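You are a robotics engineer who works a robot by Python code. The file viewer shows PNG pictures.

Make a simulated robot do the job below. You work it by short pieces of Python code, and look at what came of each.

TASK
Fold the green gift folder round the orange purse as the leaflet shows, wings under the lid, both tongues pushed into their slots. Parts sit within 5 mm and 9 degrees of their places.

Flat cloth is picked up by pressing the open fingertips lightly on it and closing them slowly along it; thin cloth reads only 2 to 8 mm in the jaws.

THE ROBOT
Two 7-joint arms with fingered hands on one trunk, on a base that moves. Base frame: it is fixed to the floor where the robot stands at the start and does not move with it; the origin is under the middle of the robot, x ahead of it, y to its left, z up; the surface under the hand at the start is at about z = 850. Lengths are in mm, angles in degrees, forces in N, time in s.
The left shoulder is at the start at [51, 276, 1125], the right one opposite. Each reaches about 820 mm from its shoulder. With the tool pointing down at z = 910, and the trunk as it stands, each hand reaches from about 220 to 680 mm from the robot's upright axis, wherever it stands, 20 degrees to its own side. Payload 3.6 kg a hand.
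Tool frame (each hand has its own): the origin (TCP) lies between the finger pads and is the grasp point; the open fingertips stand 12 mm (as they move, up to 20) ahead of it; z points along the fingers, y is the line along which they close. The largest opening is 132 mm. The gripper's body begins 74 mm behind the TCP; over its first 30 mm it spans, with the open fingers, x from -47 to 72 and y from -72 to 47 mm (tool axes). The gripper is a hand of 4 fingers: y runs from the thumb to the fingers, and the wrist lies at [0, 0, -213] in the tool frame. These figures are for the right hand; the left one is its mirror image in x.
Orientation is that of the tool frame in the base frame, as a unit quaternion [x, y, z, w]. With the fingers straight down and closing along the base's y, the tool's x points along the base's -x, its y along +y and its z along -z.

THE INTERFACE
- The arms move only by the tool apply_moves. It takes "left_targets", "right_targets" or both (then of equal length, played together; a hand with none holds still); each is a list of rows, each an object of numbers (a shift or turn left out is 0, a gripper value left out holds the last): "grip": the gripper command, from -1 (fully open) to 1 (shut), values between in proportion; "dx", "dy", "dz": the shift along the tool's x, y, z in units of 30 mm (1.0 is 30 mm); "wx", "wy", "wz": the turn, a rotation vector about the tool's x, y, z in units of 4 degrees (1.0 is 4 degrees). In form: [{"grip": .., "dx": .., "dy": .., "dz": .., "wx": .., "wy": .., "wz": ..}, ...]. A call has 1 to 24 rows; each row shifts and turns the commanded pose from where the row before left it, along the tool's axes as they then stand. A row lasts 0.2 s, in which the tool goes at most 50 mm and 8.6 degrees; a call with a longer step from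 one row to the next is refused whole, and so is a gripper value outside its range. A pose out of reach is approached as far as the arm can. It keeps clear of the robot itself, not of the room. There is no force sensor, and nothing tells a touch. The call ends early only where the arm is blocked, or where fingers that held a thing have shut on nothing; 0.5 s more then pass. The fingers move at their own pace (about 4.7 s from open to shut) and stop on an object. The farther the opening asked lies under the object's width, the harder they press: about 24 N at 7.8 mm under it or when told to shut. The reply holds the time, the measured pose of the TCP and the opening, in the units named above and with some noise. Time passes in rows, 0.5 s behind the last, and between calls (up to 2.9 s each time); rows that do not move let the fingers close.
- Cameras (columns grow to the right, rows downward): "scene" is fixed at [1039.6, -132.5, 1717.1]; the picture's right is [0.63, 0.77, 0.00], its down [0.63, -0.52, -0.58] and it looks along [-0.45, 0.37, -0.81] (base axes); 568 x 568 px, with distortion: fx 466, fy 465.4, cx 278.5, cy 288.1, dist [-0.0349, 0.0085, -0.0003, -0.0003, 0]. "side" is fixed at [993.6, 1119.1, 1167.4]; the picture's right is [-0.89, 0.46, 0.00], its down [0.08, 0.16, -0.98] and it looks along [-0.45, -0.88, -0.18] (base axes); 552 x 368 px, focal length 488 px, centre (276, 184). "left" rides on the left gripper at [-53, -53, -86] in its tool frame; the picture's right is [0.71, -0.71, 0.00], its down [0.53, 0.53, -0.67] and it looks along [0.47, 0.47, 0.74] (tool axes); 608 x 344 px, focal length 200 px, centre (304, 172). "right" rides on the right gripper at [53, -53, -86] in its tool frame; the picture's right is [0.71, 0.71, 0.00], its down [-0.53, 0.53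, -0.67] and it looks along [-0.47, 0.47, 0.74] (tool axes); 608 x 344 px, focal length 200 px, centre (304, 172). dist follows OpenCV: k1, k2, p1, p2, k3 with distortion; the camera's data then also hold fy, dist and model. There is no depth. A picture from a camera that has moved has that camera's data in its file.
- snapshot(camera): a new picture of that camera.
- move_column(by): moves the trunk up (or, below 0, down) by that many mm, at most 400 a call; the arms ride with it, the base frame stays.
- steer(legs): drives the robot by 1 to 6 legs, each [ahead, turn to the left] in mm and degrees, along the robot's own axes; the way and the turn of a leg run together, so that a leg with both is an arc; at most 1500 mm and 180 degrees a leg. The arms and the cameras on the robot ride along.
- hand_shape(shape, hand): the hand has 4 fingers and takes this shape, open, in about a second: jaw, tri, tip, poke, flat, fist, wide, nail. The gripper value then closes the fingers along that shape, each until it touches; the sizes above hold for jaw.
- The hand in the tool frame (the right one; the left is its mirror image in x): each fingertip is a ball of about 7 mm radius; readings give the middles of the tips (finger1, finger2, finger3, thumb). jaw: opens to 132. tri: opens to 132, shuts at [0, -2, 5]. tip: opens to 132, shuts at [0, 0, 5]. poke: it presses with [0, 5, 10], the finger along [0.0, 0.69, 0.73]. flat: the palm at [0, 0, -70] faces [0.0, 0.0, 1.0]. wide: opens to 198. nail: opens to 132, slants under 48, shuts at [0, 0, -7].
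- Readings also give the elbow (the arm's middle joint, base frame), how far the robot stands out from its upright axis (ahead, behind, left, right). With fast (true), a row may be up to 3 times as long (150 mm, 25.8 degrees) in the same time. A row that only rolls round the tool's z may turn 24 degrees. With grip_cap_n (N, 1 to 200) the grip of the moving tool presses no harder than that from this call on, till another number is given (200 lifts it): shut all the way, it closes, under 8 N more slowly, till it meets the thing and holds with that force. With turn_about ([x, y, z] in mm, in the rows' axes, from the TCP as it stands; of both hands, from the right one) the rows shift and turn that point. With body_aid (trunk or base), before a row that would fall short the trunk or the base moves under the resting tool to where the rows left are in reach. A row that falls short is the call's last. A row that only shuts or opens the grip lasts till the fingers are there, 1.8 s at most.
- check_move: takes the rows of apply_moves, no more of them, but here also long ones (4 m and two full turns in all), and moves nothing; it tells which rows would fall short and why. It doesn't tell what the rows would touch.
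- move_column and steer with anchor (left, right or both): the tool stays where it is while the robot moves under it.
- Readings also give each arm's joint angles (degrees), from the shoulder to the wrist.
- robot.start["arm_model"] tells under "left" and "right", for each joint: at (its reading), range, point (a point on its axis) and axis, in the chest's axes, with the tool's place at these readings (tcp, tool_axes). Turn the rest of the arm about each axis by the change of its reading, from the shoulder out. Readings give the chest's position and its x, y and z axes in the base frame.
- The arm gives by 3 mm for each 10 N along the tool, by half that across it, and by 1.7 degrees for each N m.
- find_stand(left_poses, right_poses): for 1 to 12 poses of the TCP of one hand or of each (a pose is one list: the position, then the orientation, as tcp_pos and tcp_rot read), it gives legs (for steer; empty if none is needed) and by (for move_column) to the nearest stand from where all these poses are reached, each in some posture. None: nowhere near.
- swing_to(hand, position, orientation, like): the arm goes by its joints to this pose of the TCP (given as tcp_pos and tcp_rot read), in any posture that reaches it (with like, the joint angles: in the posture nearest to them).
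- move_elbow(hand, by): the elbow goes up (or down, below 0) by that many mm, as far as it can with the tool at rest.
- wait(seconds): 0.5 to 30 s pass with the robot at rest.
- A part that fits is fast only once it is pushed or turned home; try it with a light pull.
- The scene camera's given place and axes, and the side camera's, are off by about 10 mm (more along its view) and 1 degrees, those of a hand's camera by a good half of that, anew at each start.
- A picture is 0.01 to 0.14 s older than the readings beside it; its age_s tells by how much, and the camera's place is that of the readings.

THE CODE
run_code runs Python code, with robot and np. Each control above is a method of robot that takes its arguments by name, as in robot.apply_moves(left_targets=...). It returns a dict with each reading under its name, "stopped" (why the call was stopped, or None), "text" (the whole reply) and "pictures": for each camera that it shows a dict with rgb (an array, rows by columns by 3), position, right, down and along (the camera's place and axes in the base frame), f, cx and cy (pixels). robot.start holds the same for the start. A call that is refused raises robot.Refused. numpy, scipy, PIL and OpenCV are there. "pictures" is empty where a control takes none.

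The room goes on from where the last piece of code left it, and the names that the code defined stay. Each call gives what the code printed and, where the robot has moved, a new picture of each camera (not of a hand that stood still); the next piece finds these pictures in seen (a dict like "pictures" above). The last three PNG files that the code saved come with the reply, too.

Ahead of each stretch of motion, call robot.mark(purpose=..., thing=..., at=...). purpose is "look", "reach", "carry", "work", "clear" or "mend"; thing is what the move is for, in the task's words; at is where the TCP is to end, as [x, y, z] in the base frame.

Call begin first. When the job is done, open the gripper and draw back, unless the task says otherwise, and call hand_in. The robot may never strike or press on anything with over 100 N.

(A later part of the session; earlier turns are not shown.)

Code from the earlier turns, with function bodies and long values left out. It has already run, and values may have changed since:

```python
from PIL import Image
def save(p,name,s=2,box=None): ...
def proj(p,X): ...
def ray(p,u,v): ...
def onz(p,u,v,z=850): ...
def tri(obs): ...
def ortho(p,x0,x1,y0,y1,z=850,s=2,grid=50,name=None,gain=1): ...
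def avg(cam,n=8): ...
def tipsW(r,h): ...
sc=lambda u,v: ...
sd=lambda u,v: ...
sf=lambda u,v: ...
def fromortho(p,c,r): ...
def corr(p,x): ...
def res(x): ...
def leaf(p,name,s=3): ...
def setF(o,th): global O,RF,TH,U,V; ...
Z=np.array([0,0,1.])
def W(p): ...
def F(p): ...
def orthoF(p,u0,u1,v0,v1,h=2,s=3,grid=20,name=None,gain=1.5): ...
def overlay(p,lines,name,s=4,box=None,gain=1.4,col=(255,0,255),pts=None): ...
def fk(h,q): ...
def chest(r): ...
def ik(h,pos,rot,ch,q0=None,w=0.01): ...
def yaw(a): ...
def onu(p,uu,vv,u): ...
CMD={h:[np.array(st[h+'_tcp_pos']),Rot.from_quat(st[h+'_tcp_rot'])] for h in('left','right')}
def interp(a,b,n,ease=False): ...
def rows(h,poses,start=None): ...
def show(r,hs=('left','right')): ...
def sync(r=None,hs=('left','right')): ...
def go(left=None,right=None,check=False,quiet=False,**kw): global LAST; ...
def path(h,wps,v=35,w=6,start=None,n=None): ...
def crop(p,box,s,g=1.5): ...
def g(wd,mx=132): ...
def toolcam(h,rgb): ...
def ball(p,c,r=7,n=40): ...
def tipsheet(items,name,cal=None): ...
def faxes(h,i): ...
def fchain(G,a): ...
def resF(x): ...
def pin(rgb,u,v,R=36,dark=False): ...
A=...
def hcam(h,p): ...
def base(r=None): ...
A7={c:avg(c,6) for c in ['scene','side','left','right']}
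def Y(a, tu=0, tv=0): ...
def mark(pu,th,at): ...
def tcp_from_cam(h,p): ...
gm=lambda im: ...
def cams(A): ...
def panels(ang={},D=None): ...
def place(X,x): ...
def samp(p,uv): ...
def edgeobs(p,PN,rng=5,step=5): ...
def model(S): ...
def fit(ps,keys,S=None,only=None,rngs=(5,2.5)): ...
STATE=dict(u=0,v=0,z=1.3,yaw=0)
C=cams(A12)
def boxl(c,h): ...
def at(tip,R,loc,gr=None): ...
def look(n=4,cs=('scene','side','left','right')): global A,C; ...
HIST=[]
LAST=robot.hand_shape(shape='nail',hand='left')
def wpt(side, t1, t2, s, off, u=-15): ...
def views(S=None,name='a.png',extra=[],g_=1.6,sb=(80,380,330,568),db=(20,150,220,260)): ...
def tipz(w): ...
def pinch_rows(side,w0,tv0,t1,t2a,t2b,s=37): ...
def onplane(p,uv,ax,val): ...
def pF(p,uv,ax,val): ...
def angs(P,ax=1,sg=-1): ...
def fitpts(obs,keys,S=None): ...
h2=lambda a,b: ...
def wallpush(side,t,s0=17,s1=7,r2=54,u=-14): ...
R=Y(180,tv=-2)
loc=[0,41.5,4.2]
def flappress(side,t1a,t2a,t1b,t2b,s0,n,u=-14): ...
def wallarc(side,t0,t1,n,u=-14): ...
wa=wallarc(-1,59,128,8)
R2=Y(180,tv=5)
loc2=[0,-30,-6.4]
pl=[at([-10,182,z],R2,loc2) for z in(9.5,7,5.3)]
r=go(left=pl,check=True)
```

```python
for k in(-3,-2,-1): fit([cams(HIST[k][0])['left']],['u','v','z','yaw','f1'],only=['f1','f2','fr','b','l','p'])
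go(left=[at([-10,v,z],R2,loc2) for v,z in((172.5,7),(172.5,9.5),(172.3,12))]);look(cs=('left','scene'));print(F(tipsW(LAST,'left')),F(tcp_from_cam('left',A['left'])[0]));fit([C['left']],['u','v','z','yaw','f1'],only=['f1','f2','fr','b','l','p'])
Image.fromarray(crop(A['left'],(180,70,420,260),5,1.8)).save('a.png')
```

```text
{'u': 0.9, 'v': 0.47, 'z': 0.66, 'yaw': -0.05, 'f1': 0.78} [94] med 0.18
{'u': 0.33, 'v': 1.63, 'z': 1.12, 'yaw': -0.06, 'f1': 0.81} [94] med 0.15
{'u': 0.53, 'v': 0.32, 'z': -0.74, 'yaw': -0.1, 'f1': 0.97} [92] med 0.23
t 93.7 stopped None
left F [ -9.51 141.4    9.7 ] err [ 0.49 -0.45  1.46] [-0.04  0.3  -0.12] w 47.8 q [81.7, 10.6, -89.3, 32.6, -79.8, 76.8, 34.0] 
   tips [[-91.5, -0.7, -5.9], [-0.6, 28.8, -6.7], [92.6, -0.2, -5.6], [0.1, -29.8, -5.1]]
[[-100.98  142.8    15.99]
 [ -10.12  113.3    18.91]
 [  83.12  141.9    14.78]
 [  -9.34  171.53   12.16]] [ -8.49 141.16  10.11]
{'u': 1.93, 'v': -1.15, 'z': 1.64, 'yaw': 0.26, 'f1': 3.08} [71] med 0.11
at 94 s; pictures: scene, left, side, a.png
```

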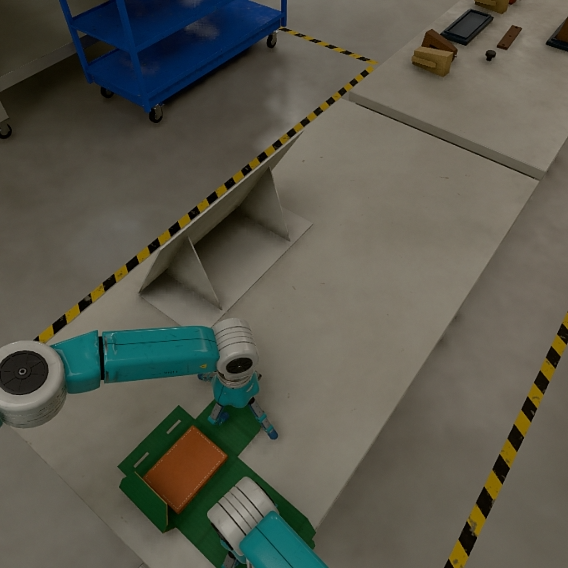

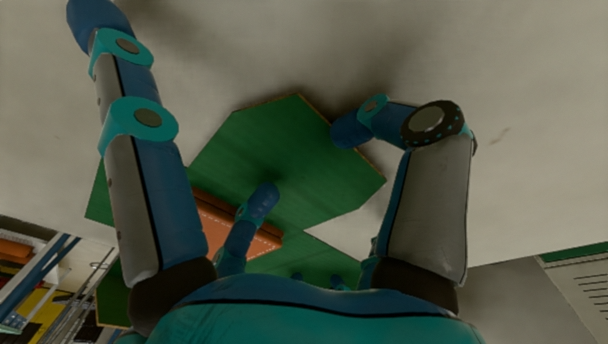

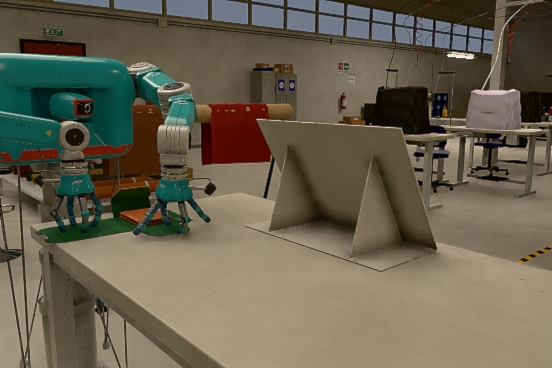

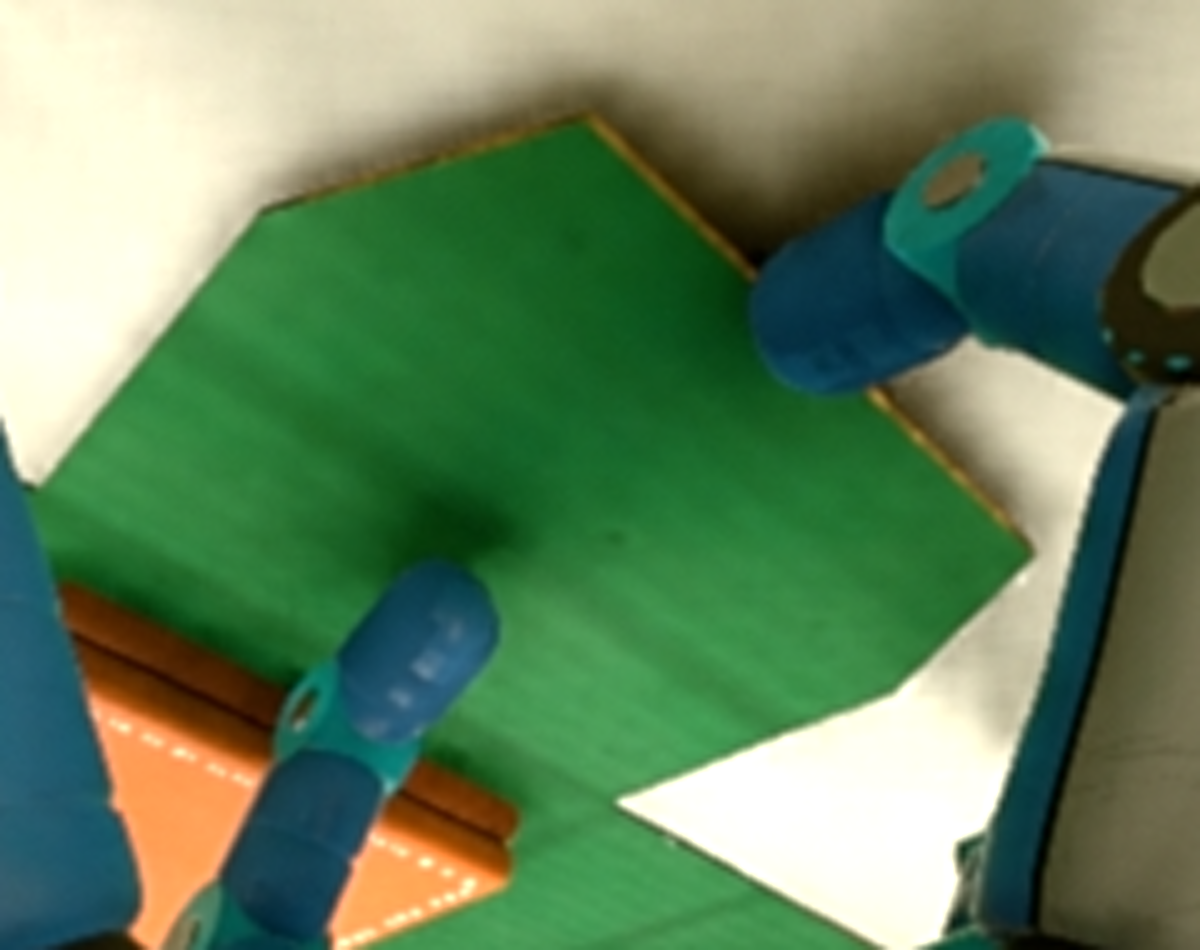

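```python
b0=F(CMD['left'][0]+R2.apply(loc2));STATE.update(v=-1.3)
e0=wpt(1,2,2.5,52.3,0,-10);dlt=b0-e0;print(b0,e0,dlt)
seq=[(4,5),(7,9),(11,14),(16,20),(22,26),(29,33)]
pl=[at(wpt(1,a,b,52.3,0,-10)+dlt,R2,loc2) for a,b in seq]
mark('work','far wing',pl[-1][0])
go(left=pl);look();views({**STATE,'f1':29,'f2':33});print(F(tipsW(LAST,'left')))
```

```text
[-10.  172.3  12. ] [-10.   168.81   6.9 ] [0.   3.49 5.1 ]
t 95.4 stopped None
left F [-10.26 111.09  69.5 ] err [-0.26  2.18 -0.16] [ 0.08  0.28 -0.12] w 47.3 q [87.7, 24.1, -90.5, 60.2, -78.0, 77.3, 48.9] 
   tips [[-91.5, -0.7, -5.9], [-0.6, 28.8, -6.7], [93.1, -0.4, -7.0], [-0.2, -28.8, -6.3]]
[[-101.72  112.48   75.77]
 [ -10.87   82.97   78.65]
 [  82.88  111.9    75.98]
 [ -10.38  140.32   73.31]]
at 95 s; pictures: scene, left, side, a.png, b.png
```

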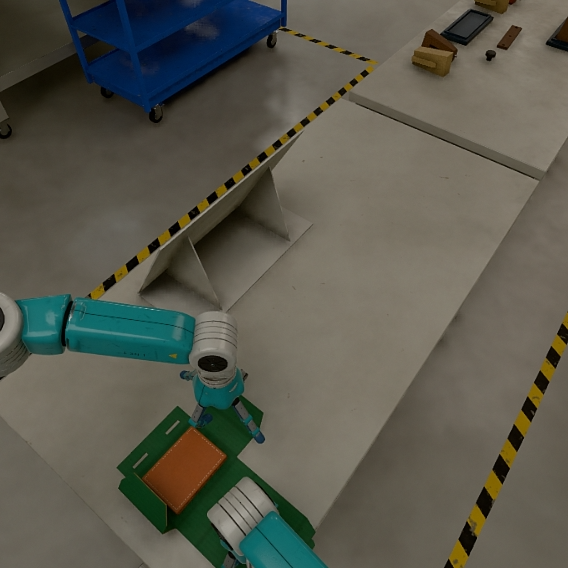

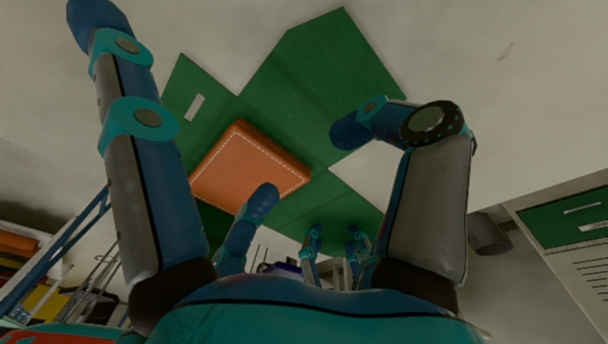

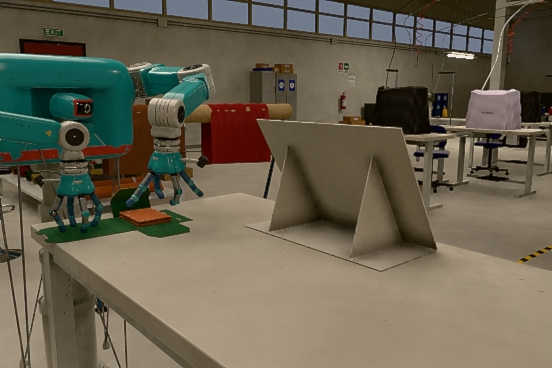

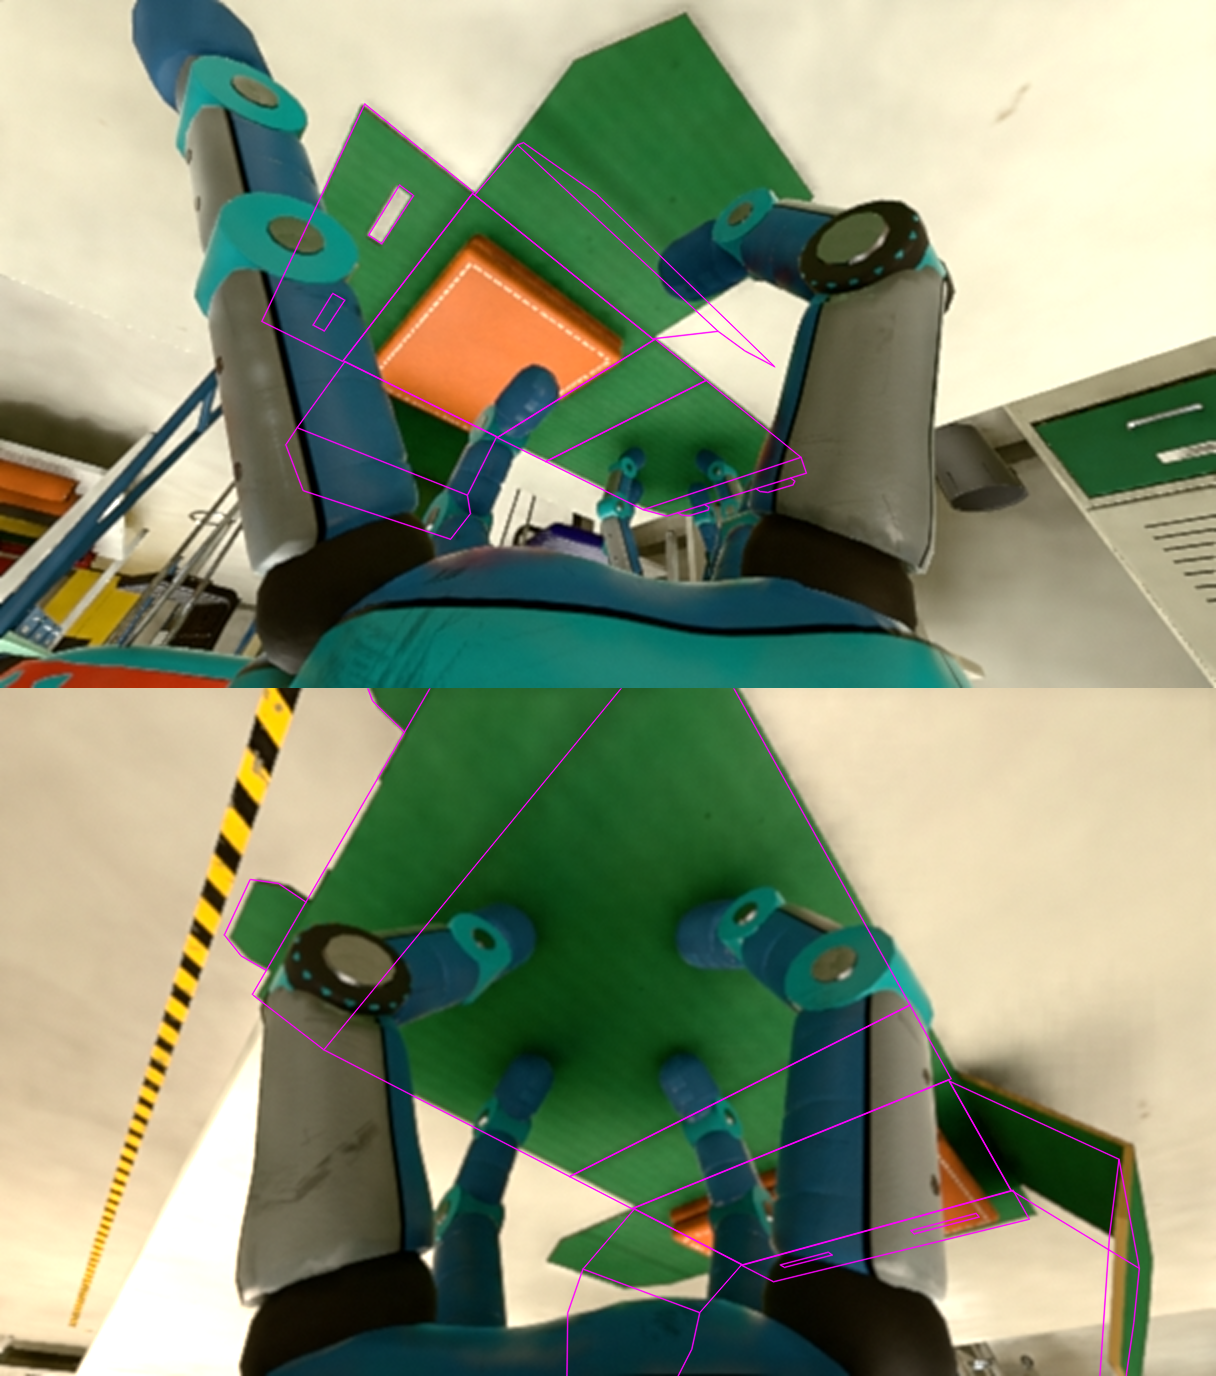

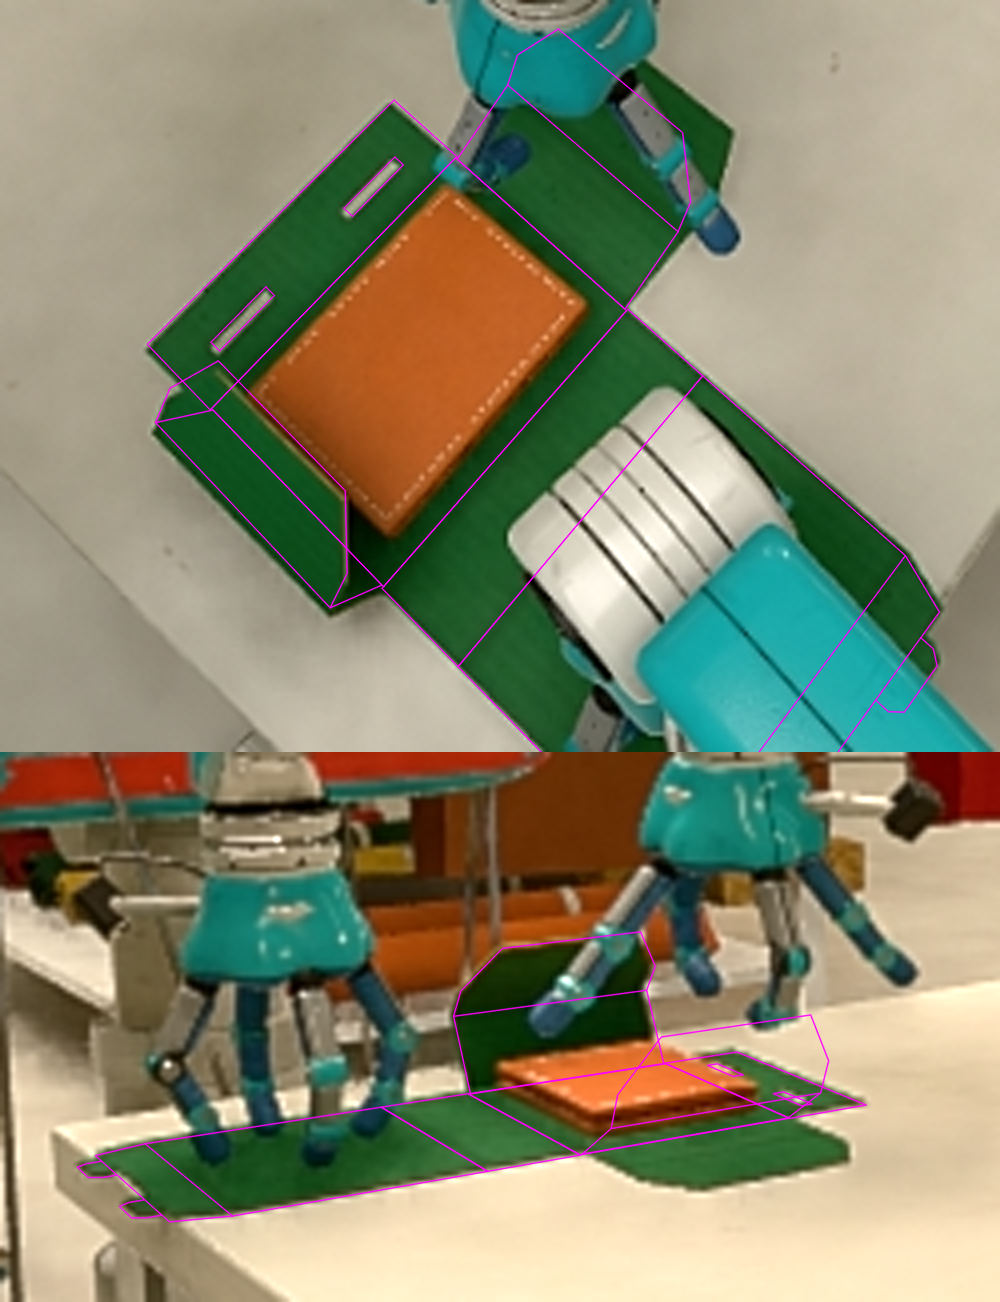

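```python
FL=['f1','f2','fr','b','l','p']
fit([C['left']],['u','v','z','yaw','f1','f2'],only=FL);fit([C['left']],['u','v','z','yaw','f1'],only=FL);fit([C['right']],['u','v','z','yaw','f1'],only=FL);fit([C['scene']],['u','v','yaw','f1'],only=FL)
fit([cams(HIST[-5][0])['right']],['u','v','z','yaw','f1'],only=FL)
Image.fromarray(np.vstack([crop(a['side'],(120,205,200,245),12,1.5) for a in(HIST[-6][0],A)])).save('a.png')
```

```text
{'u': 0.01, 'v': -1.02, 'z': 0.54, 'yaw': 0.19, 'f1': 4.31, 'f2': -10.4} [104] med 0.1
{'u': 0.0, 'v': -1.32, 'z': 0.27, 'yaw': 0.22, 'f1': 1.19} [105] med 0.13
{'u': -0.18, 'v': -4.25, 'z': 0.4, 'yaw': 0.23, 'f1': 0.06} [94] med 0.16
{'u': 0.63, 'v': -2.0, 'yaw': 0.31, 'f1': 0.61} [119] med 0.19
{'u': 0.28, 'v': 0.31, 'z': 1.78, 'yaw': -0.56, 'f1': -0.12} [90] med 0.22
at 95 s; pictures: a.png
```

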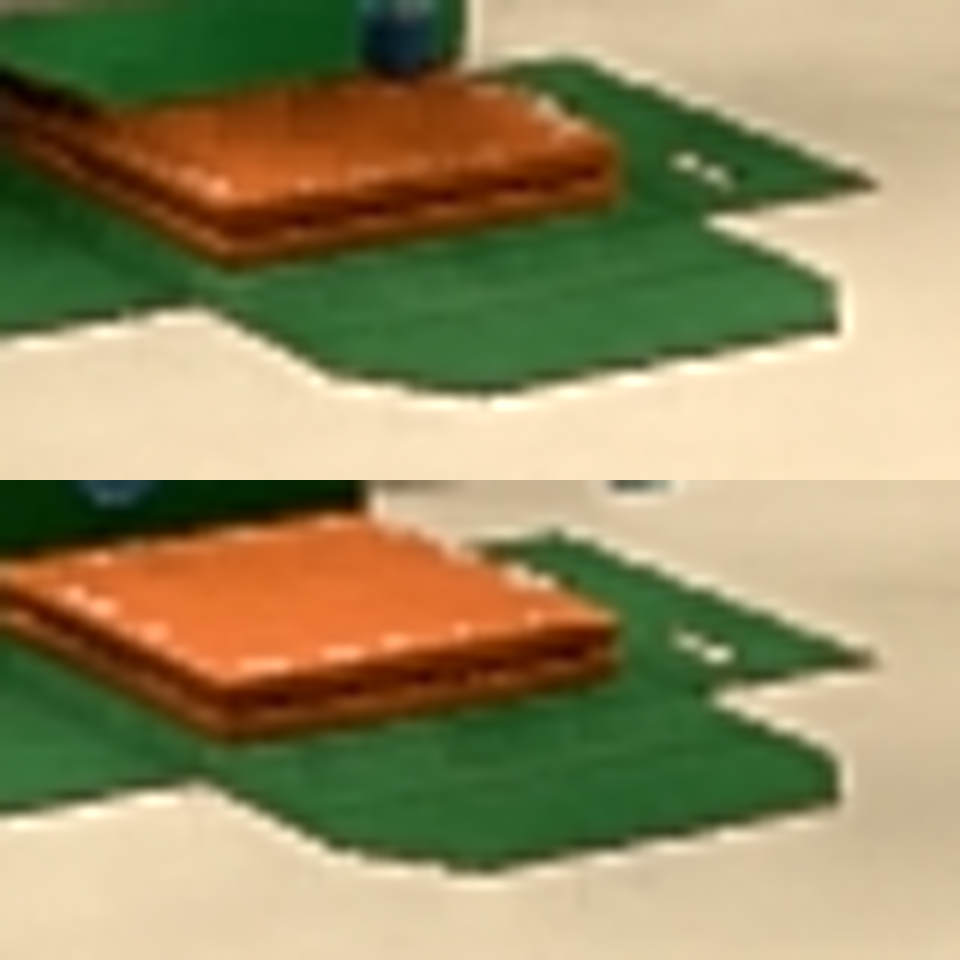

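```python
for k in(-5,-4,-3,-2,-1):
    cc=cams(HIST[k][0]);print(k);fit([cc['left']],['u','v','z','yaw','f1','f2'],only=FL)
for k in(-6,-1):
    cc=cams(HIST[k][0]);fit([cc['side']],['u','v','f1','f2'],only=FL);fit([cc['right']],['u','v','z','yaw','f1','f2'],only=FL)
Image.fromarray(np.vstack([crop(a['right'],(260,245,370,310),10,1.5) for a in(HIST[-6][0],A)])).save('a.png')
Image.fromarray(crop(A['left'],(200,0,420,190),6,1.7)).save('b.png')
```

```text
-5
{'u': 0.82, 'v': 0.37, 'z': 0.49, 'yaw': -0.08, 'f1': 1.44, 'f2': -1.29} [94] med 0.18
-4
{'u': 0.27, 'v': 1.55, 'z': 1.01, 'yaw': -0.07, 'f1': 1.29, 'f2': -0.93} [94] med 0.18
-3
{'u': 0.41, 'v': 0.19, 'z': -0.99, 'yaw': -0.15, 'f1': 1.9, 'f2': -1.76} [92] med 0.22
-2
{'u': 1.36, 'v': -2.62, 'z': 0.1, 'yaw': -0.06, 'f1': 6.07, 'f2': -25.0} [65] med 0.18
-1
{'u': 0.01, 'v': -1.02, 'z': 0.54, 'yaw': 0.19, 'f1': 4.31, 'f2': -10.4} [104] med 0.1
{'u': -0.88, 'v': -2.56, 'f1': -0.33, 'f2': -0.31} [109] med 0.15
{'u': 0.15, 'v': 0.33, 'z': 1.99, 'yaw': -0.56, 'f1': -1.21, 'f2': 2.0} [96] med 0.13
{'u': -1.55, 'v': -3.47, 'f1': 1.13, 'f2': -2.33} [109] med 0.14
{'u': -0.23, 'v': -4.35, 'z': 0.57, 'yaw': 0.27, 'f1': -0.98, 'f2': 1.89} [94] med 0.12
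at 95 s; pictures: a.png, b.png
```

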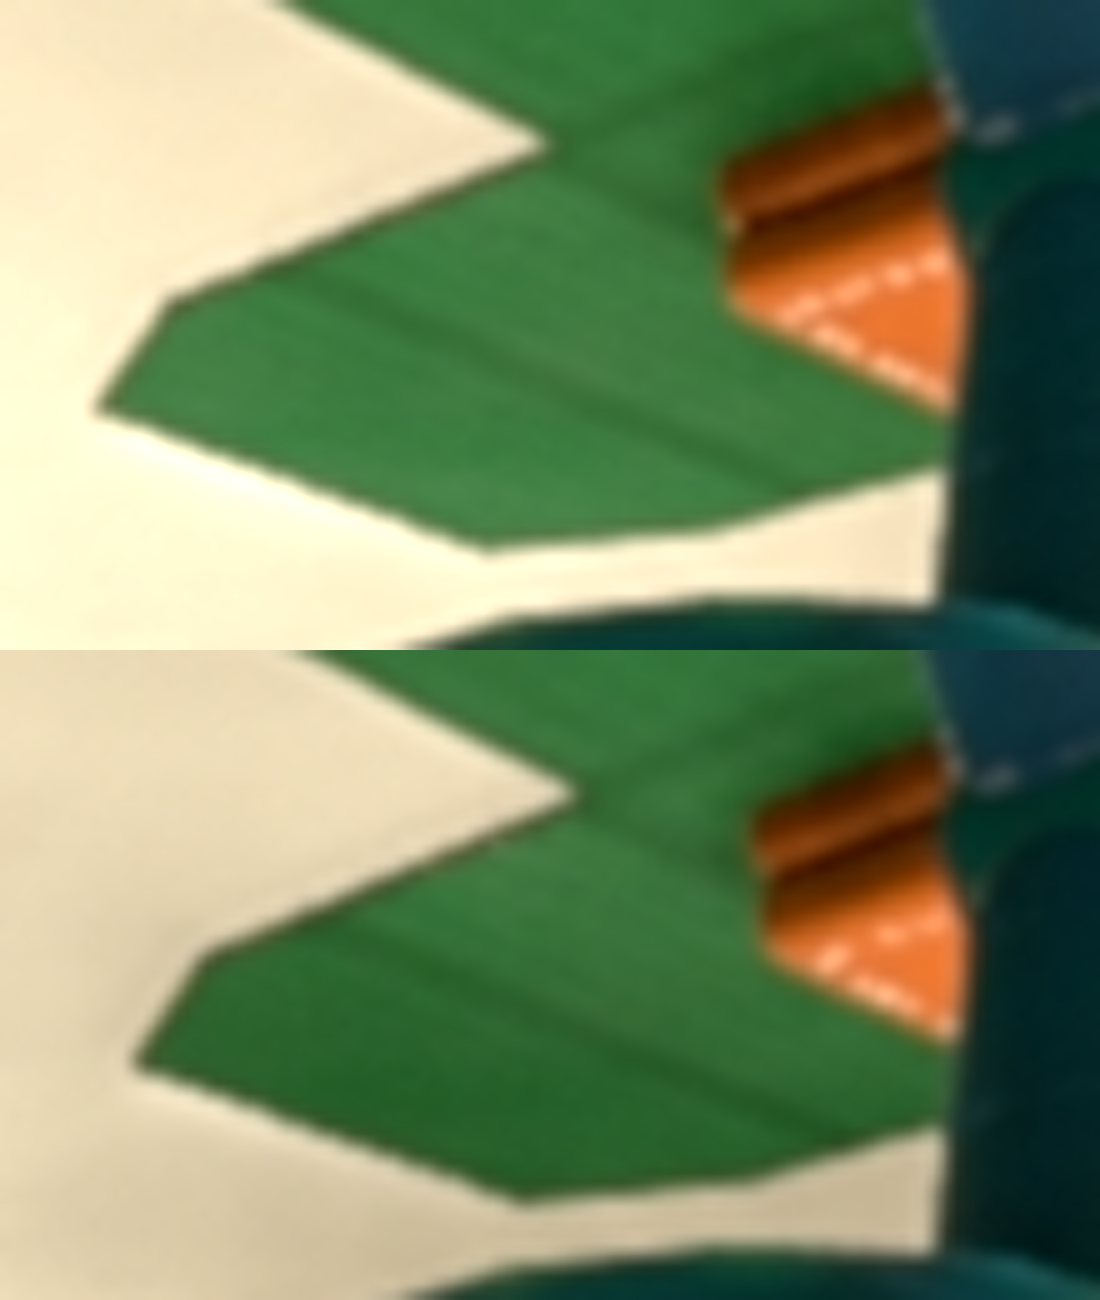

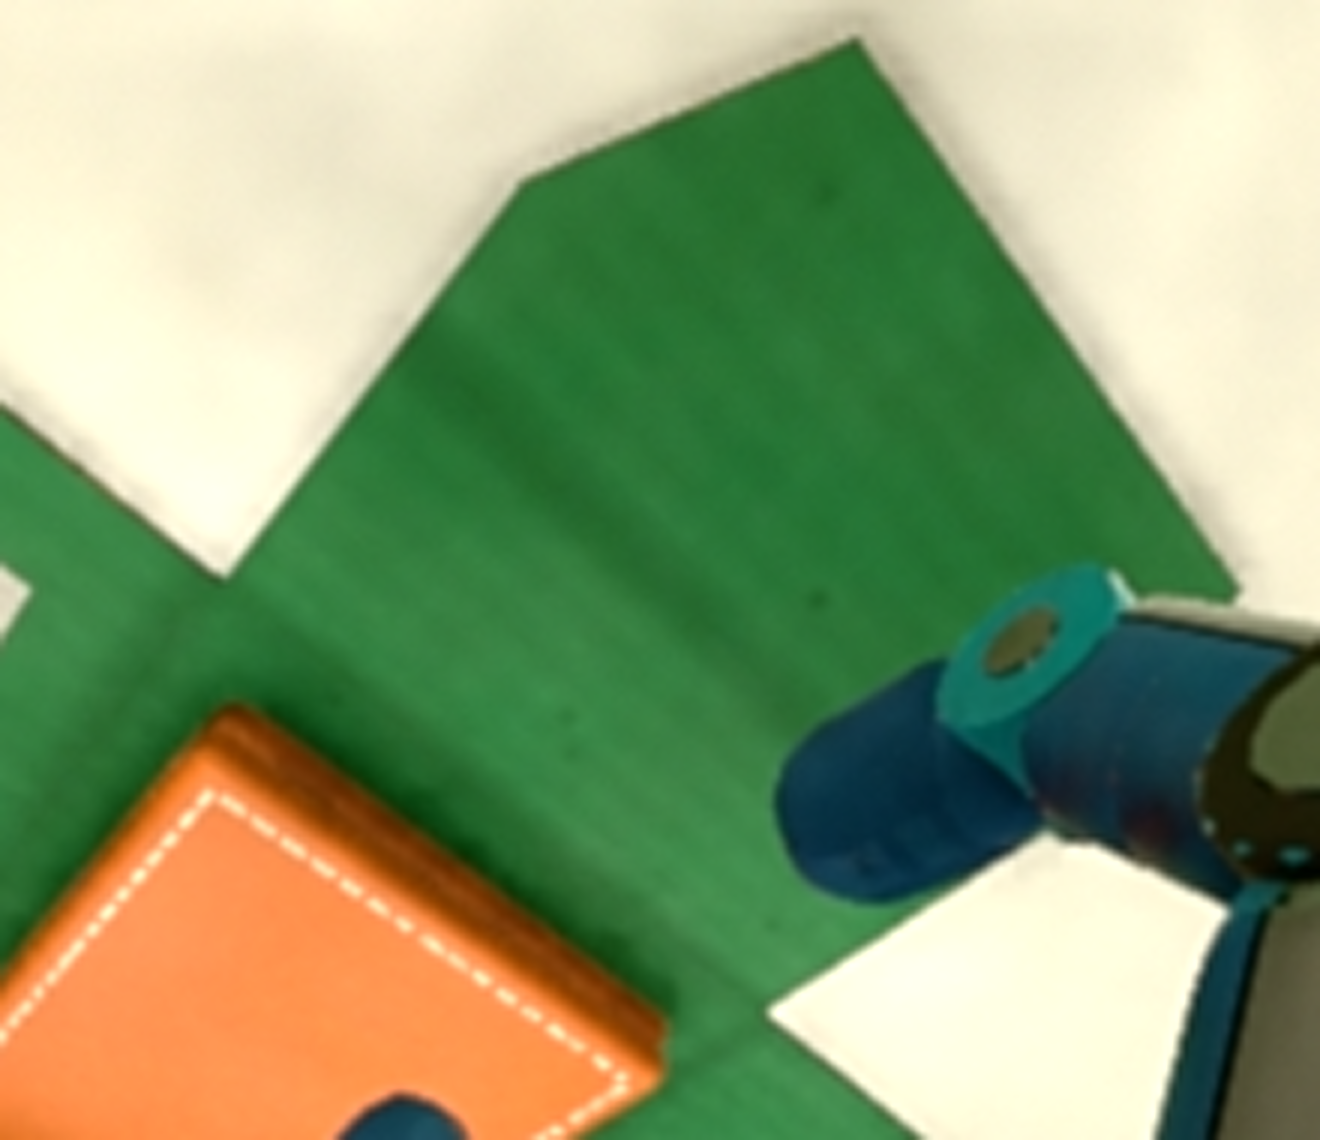

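```python
STATE.update(v=-2.8,yaw=.25)
mark('mend','far wing',at([-10,179,5.3],R2,loc2)[0])
pl=path('left',[at([-10,176,22],R2,loc2),at([-10,179,5.0],R2,loc2)],n=7)
pr=interp(CMD['right'],(CMD['right'][0]-2.3*Z,CMD['right'][1]),4)
go(left=pl,right=pr);look(cs=('left',))
S=fit([C['left']],['u','v','z','yaw','f1'],only=FL);t=F(tcp_from_cam('left',A['left'])[0]);print(t,'thumb to edge',t[1]+30.5-(S['v']+170.3),'tcp over',t[2]-S['z'])
```

```text
t 97.0 stopped None
left F [ -9.86 147.92   2.9 ] err [ 0.14 -0.64  1.66] [ 0.06  0.17 -0.11] w 47.3 q [81.3, 6.2, -90.5, 23.3, -77.8, 76.9, 28.8] 
   tips [[-91.5, -0.7, -5.9], [-0.6, 28.8, -6.7], [93.1, -0.4, -7.0], [0.2, -29.1, -6.6]]
right F [164.89 -10.15  14.4 ] err [-0.18 -0.04  4.4 ] [ 0.01  0.16 -0.1 ] w 56.2 q [72.5, 32.2, -82.1, 98.4, 75.3, -78.3, -8.2] 
   tips [[35.7, -0.1, 5.2], [-0.2, 34.9, 5.3], [-34.2, -0.5, 4.7], [-0.6, -35.6, 4.8]]
{'u': 0.26, 'v': -2.85, 'z': 0.38, 'yaw': 0.55, 'f1': 0.71} [93] med 0.22
[ -9.57 146.4    2.33] thumb to edge 9.457152813294414 tcp over 1.942733372753271
at 97 s; pictures: scene, left, side
```

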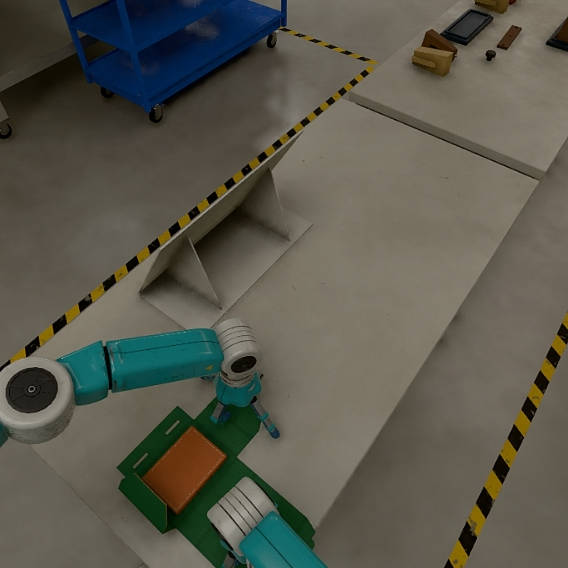

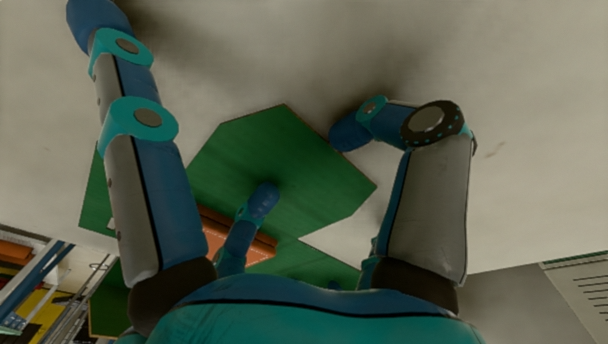

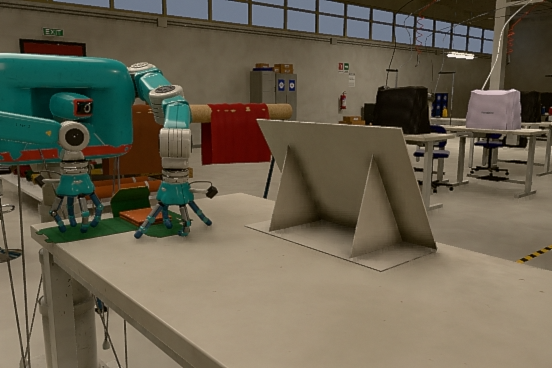

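```python
pts=[[-10,175,5],[-10,172,4.8],[-10,170.3,4.8],[-10,169.6,6.8]]
for t,d in[(2.5,1.5),(6,2.3),(11,3.3),(18,4.3),(27,5.4),(37,6.5),(47,7.5),(55,8)]:
    r_=95.3-d;pts.append([-10,72.2+3.0+r_*np.cos(np.radians(t)),6.3+r_*np.sin(np.radians(t))])
pl=[at(p,R2,loc2) for p in pts]
mark('work','far wing',pl[-1][0])
go(left=pl);look();views({**STATE,'f1':40,'f2':25});print(F(tipsW(LAST,'left')))
```

```text
t 100.6 stopped None
left F [-9.55 94.78 73.2 ] err [ 0.45 -0.05 -0.85] [-0.04  0.3  -0.12] w 47.3 q [88.1, 26.3, -90.6, 66.0, -78.4, 76.8, 52.5] 
   tips [[-91.5, -0.7, -5.9], [-0.6, 28.8, -6.7], [93.1, -0.4, -7.0], [0.2, -29.1, -6.6]]
[[-101.01   96.18   79.49]
 [ -10.16   66.68   82.41]
 [  83.59   95.6    79.66]
 [  -9.26  124.35   77.22]]
at 101 s; pictures: scene, left, side, a.png, b.png
```

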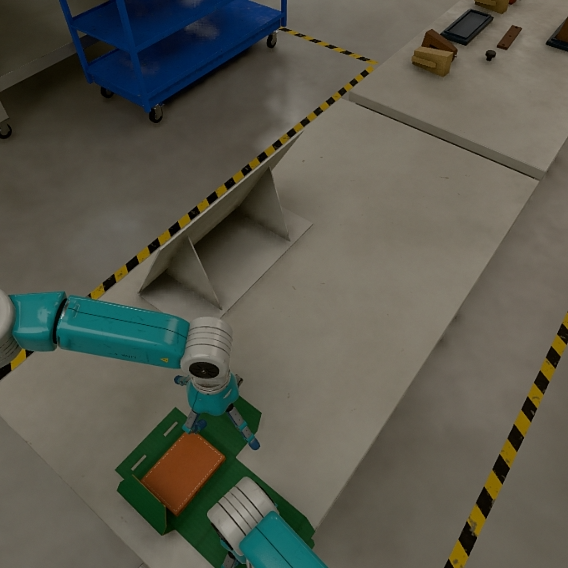

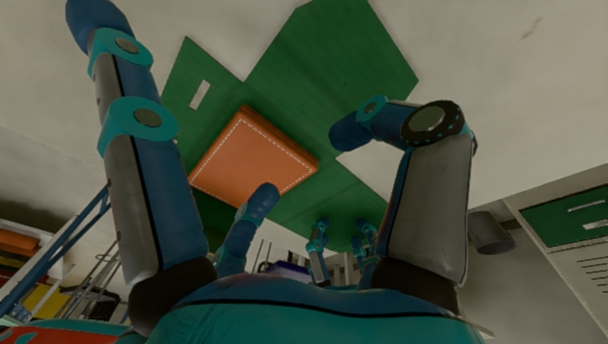

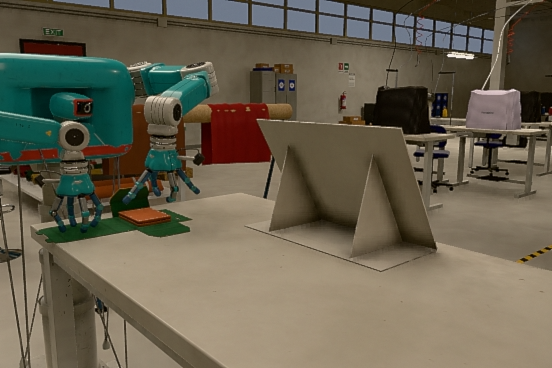

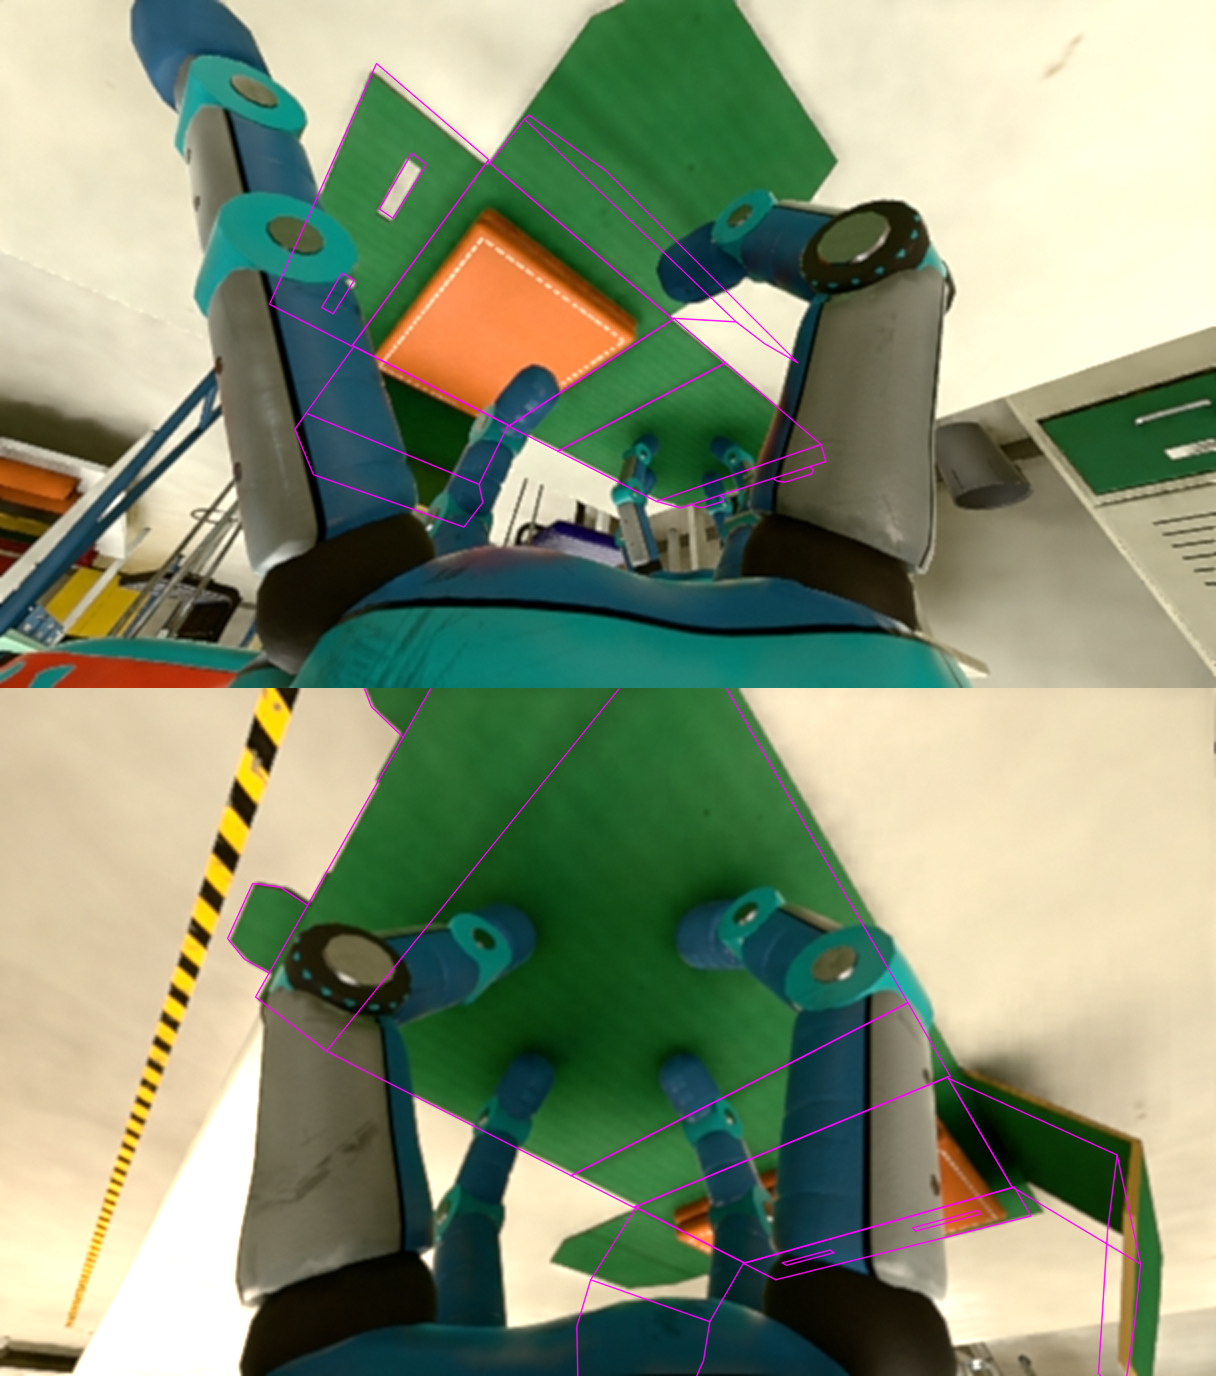

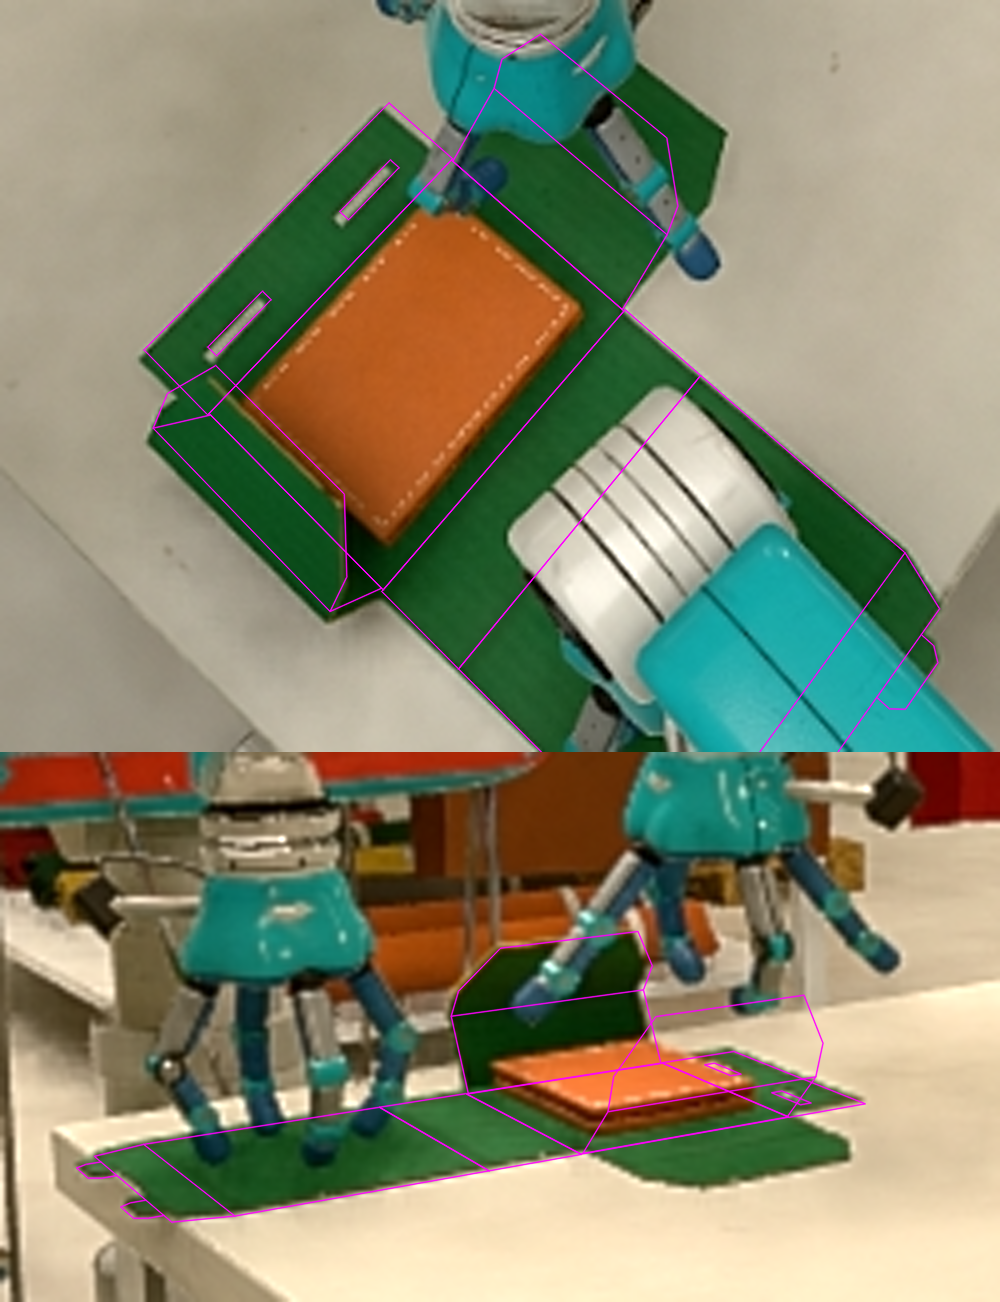

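```python
S=fit([C['left']],['u','v','z','yaw','f1'],only=FL);fit([C['right']],['u','v','z','yaw','f1'],only=FL);fit([C['scene']],['u','v','yaw','f1'],only=FL)
Image.fromarray(np.hstack([orthoF(p,-150,300,-200,-60,h=0,s=2.5,grid=20,gain=1.2) for p in(cams(HIST[1][0])['left'],cams(HIST[2][0])['left'],cams(A7)['right'],C['scene'])])).save('a.png')
```

```text
{'u': 0.31, 'v': -5.48, 'z': -1.12, 'yaw': 1.02, 'f1': 1.51} [95] med 0.12
{'u': -0.27, 'v': -6.39, 'z': 0.84, 'yaw': 1.24, 'f1': 0.37} [81] med 0.22
{'u': 0.48, 'v': -5.02, 'yaw': 1.1, 'f1': 0.37} [118] med 0.18
at 101 s; pictures: a.png
```

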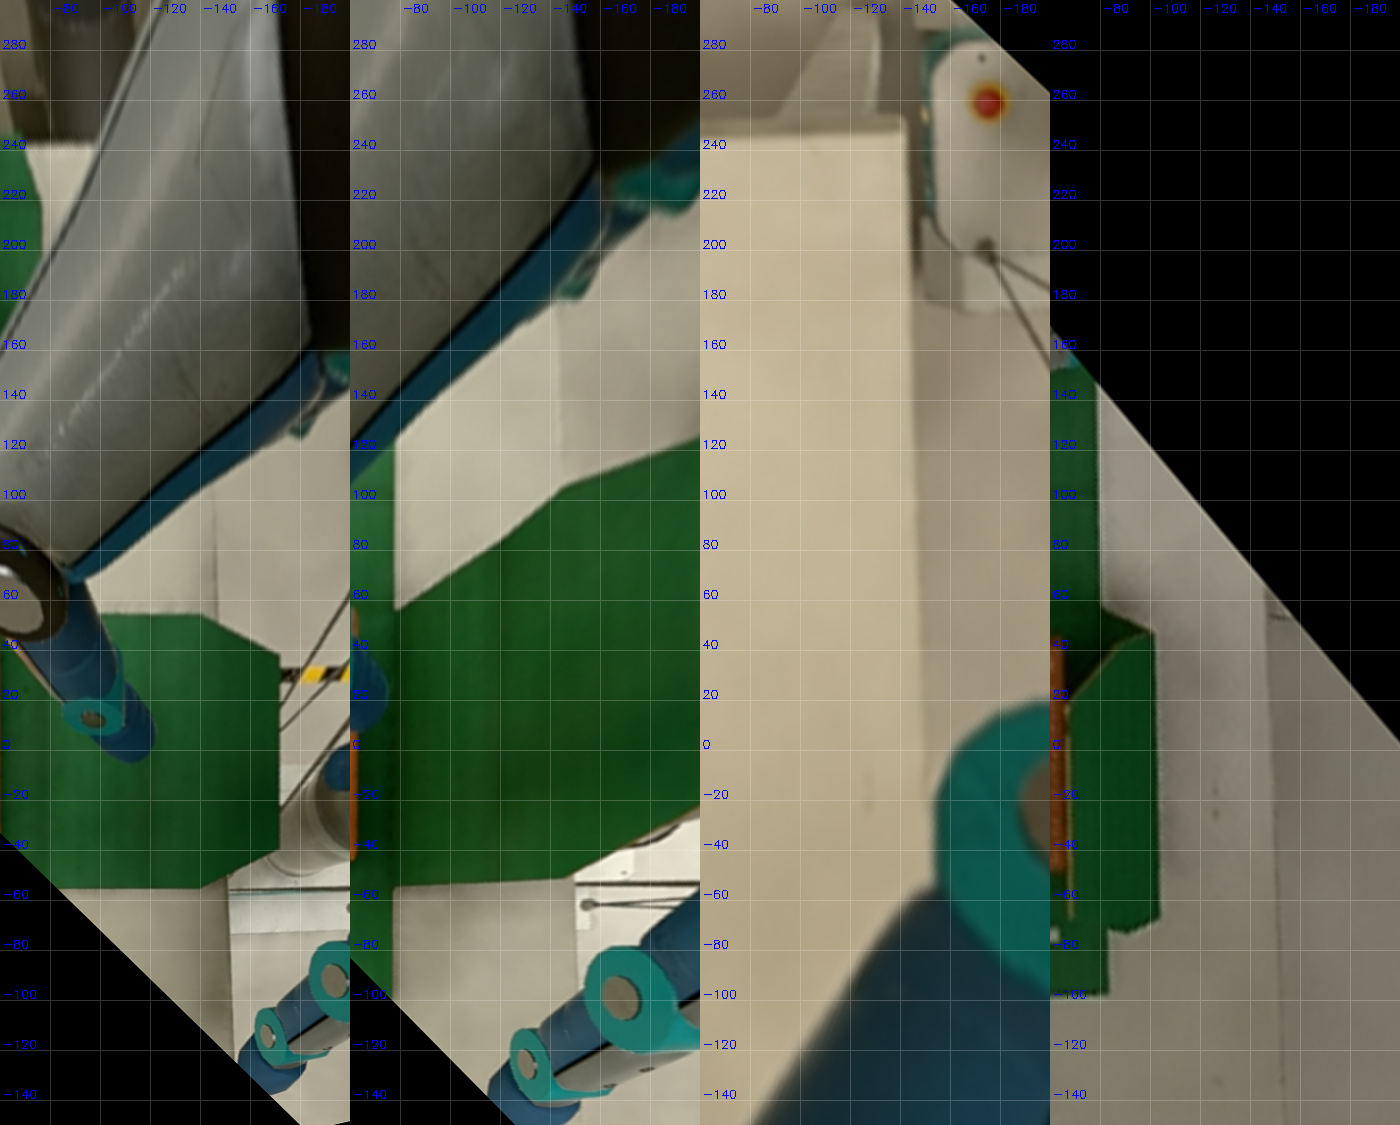

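```python
STATE.update(v=-5.7,yaw=1.1)
Rr=CMD['right'][1];p0=F(CMD['right'][0]);print(p0)
pr=path('right',[(W([168,-125,11]),Rr)],n=12)
pl=path('left',[at([-8,86,24],R2,loc2)],n=12)
mark('mend','green gift folder',pr[-1][0])
r=go(left=pl,right=pr,check=True)
if 'every row' in r['text']:
    go(left=pl,right=pr);look()
    S0={**STATE,'u':3,'v':-108,'yaw':0}
    S=fit([C['left']],['u','v','z','yaw'],S0,only=FL,rngs=(12,6,2.5));fit([C['right']],['u','v','z','yaw'],S0,only=FL,rngs=(12,6,2.5))
    views(S,sb=(20,400,270,568),db=(10,140,210,250))
```

```text
[165.07 -10.11  10.  ]
every row is in reach
left fingertips at the last pose, as now bent (base frame): [[643.0, -96.0, 876.0], [739.0, -105.0, 879.0], [824.0, -57.0, 877.0], [727.0, -48.0, 874.0]]
right fingertips at the last pose, as now bent (base frame): [[952.0, -251.0, 857.0], [910.0, -225.0, 857.0], [935.0, -183.0, 857.0], [978.0, -209.0, 857.0]]
t 104.3 stopped None
left F [-8.12 56.44 19.5 ] err [-0.12  0.88 -0.74] [-0.04  0.3  -0.12] w 47.3 q [83.7, 27.4, -93.8, 74.9, -83.3, 70.4, 59.8] 
   tips [[-91.5, -0.7, -5.9], [-0.6, 28.8, -6.7], [93.1, -0.4, -7.0], [0.2, -29.1, -6.6]]
right F [ 168.35 -125.2    13.8 ] err [ 0.35 -0.2   2.8 ] [-0.15  0.18 -0.1 ] w 55.8 q [69.5, 33.0, -85.7, 120.9, 67.7, -81.9, 13.6] 
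   tips [[35.7, -0.1, 5.2], [-0.2, 34.9, 5.3], [-34.7, 0.5, 5.2], [-0.6, -35.6, 4.8]]
{'u': 4.42, 'v': -89.77, 'z': 0.83, 'yaw': -3.41} [84] med 0.23
{'u': 5.17, 'v': -90.71, 'z': 0.12, 'yaw': -3.86} [85] med 0.2
at 104 s; pictures: scene, right, left, side, a.png, b.png
```

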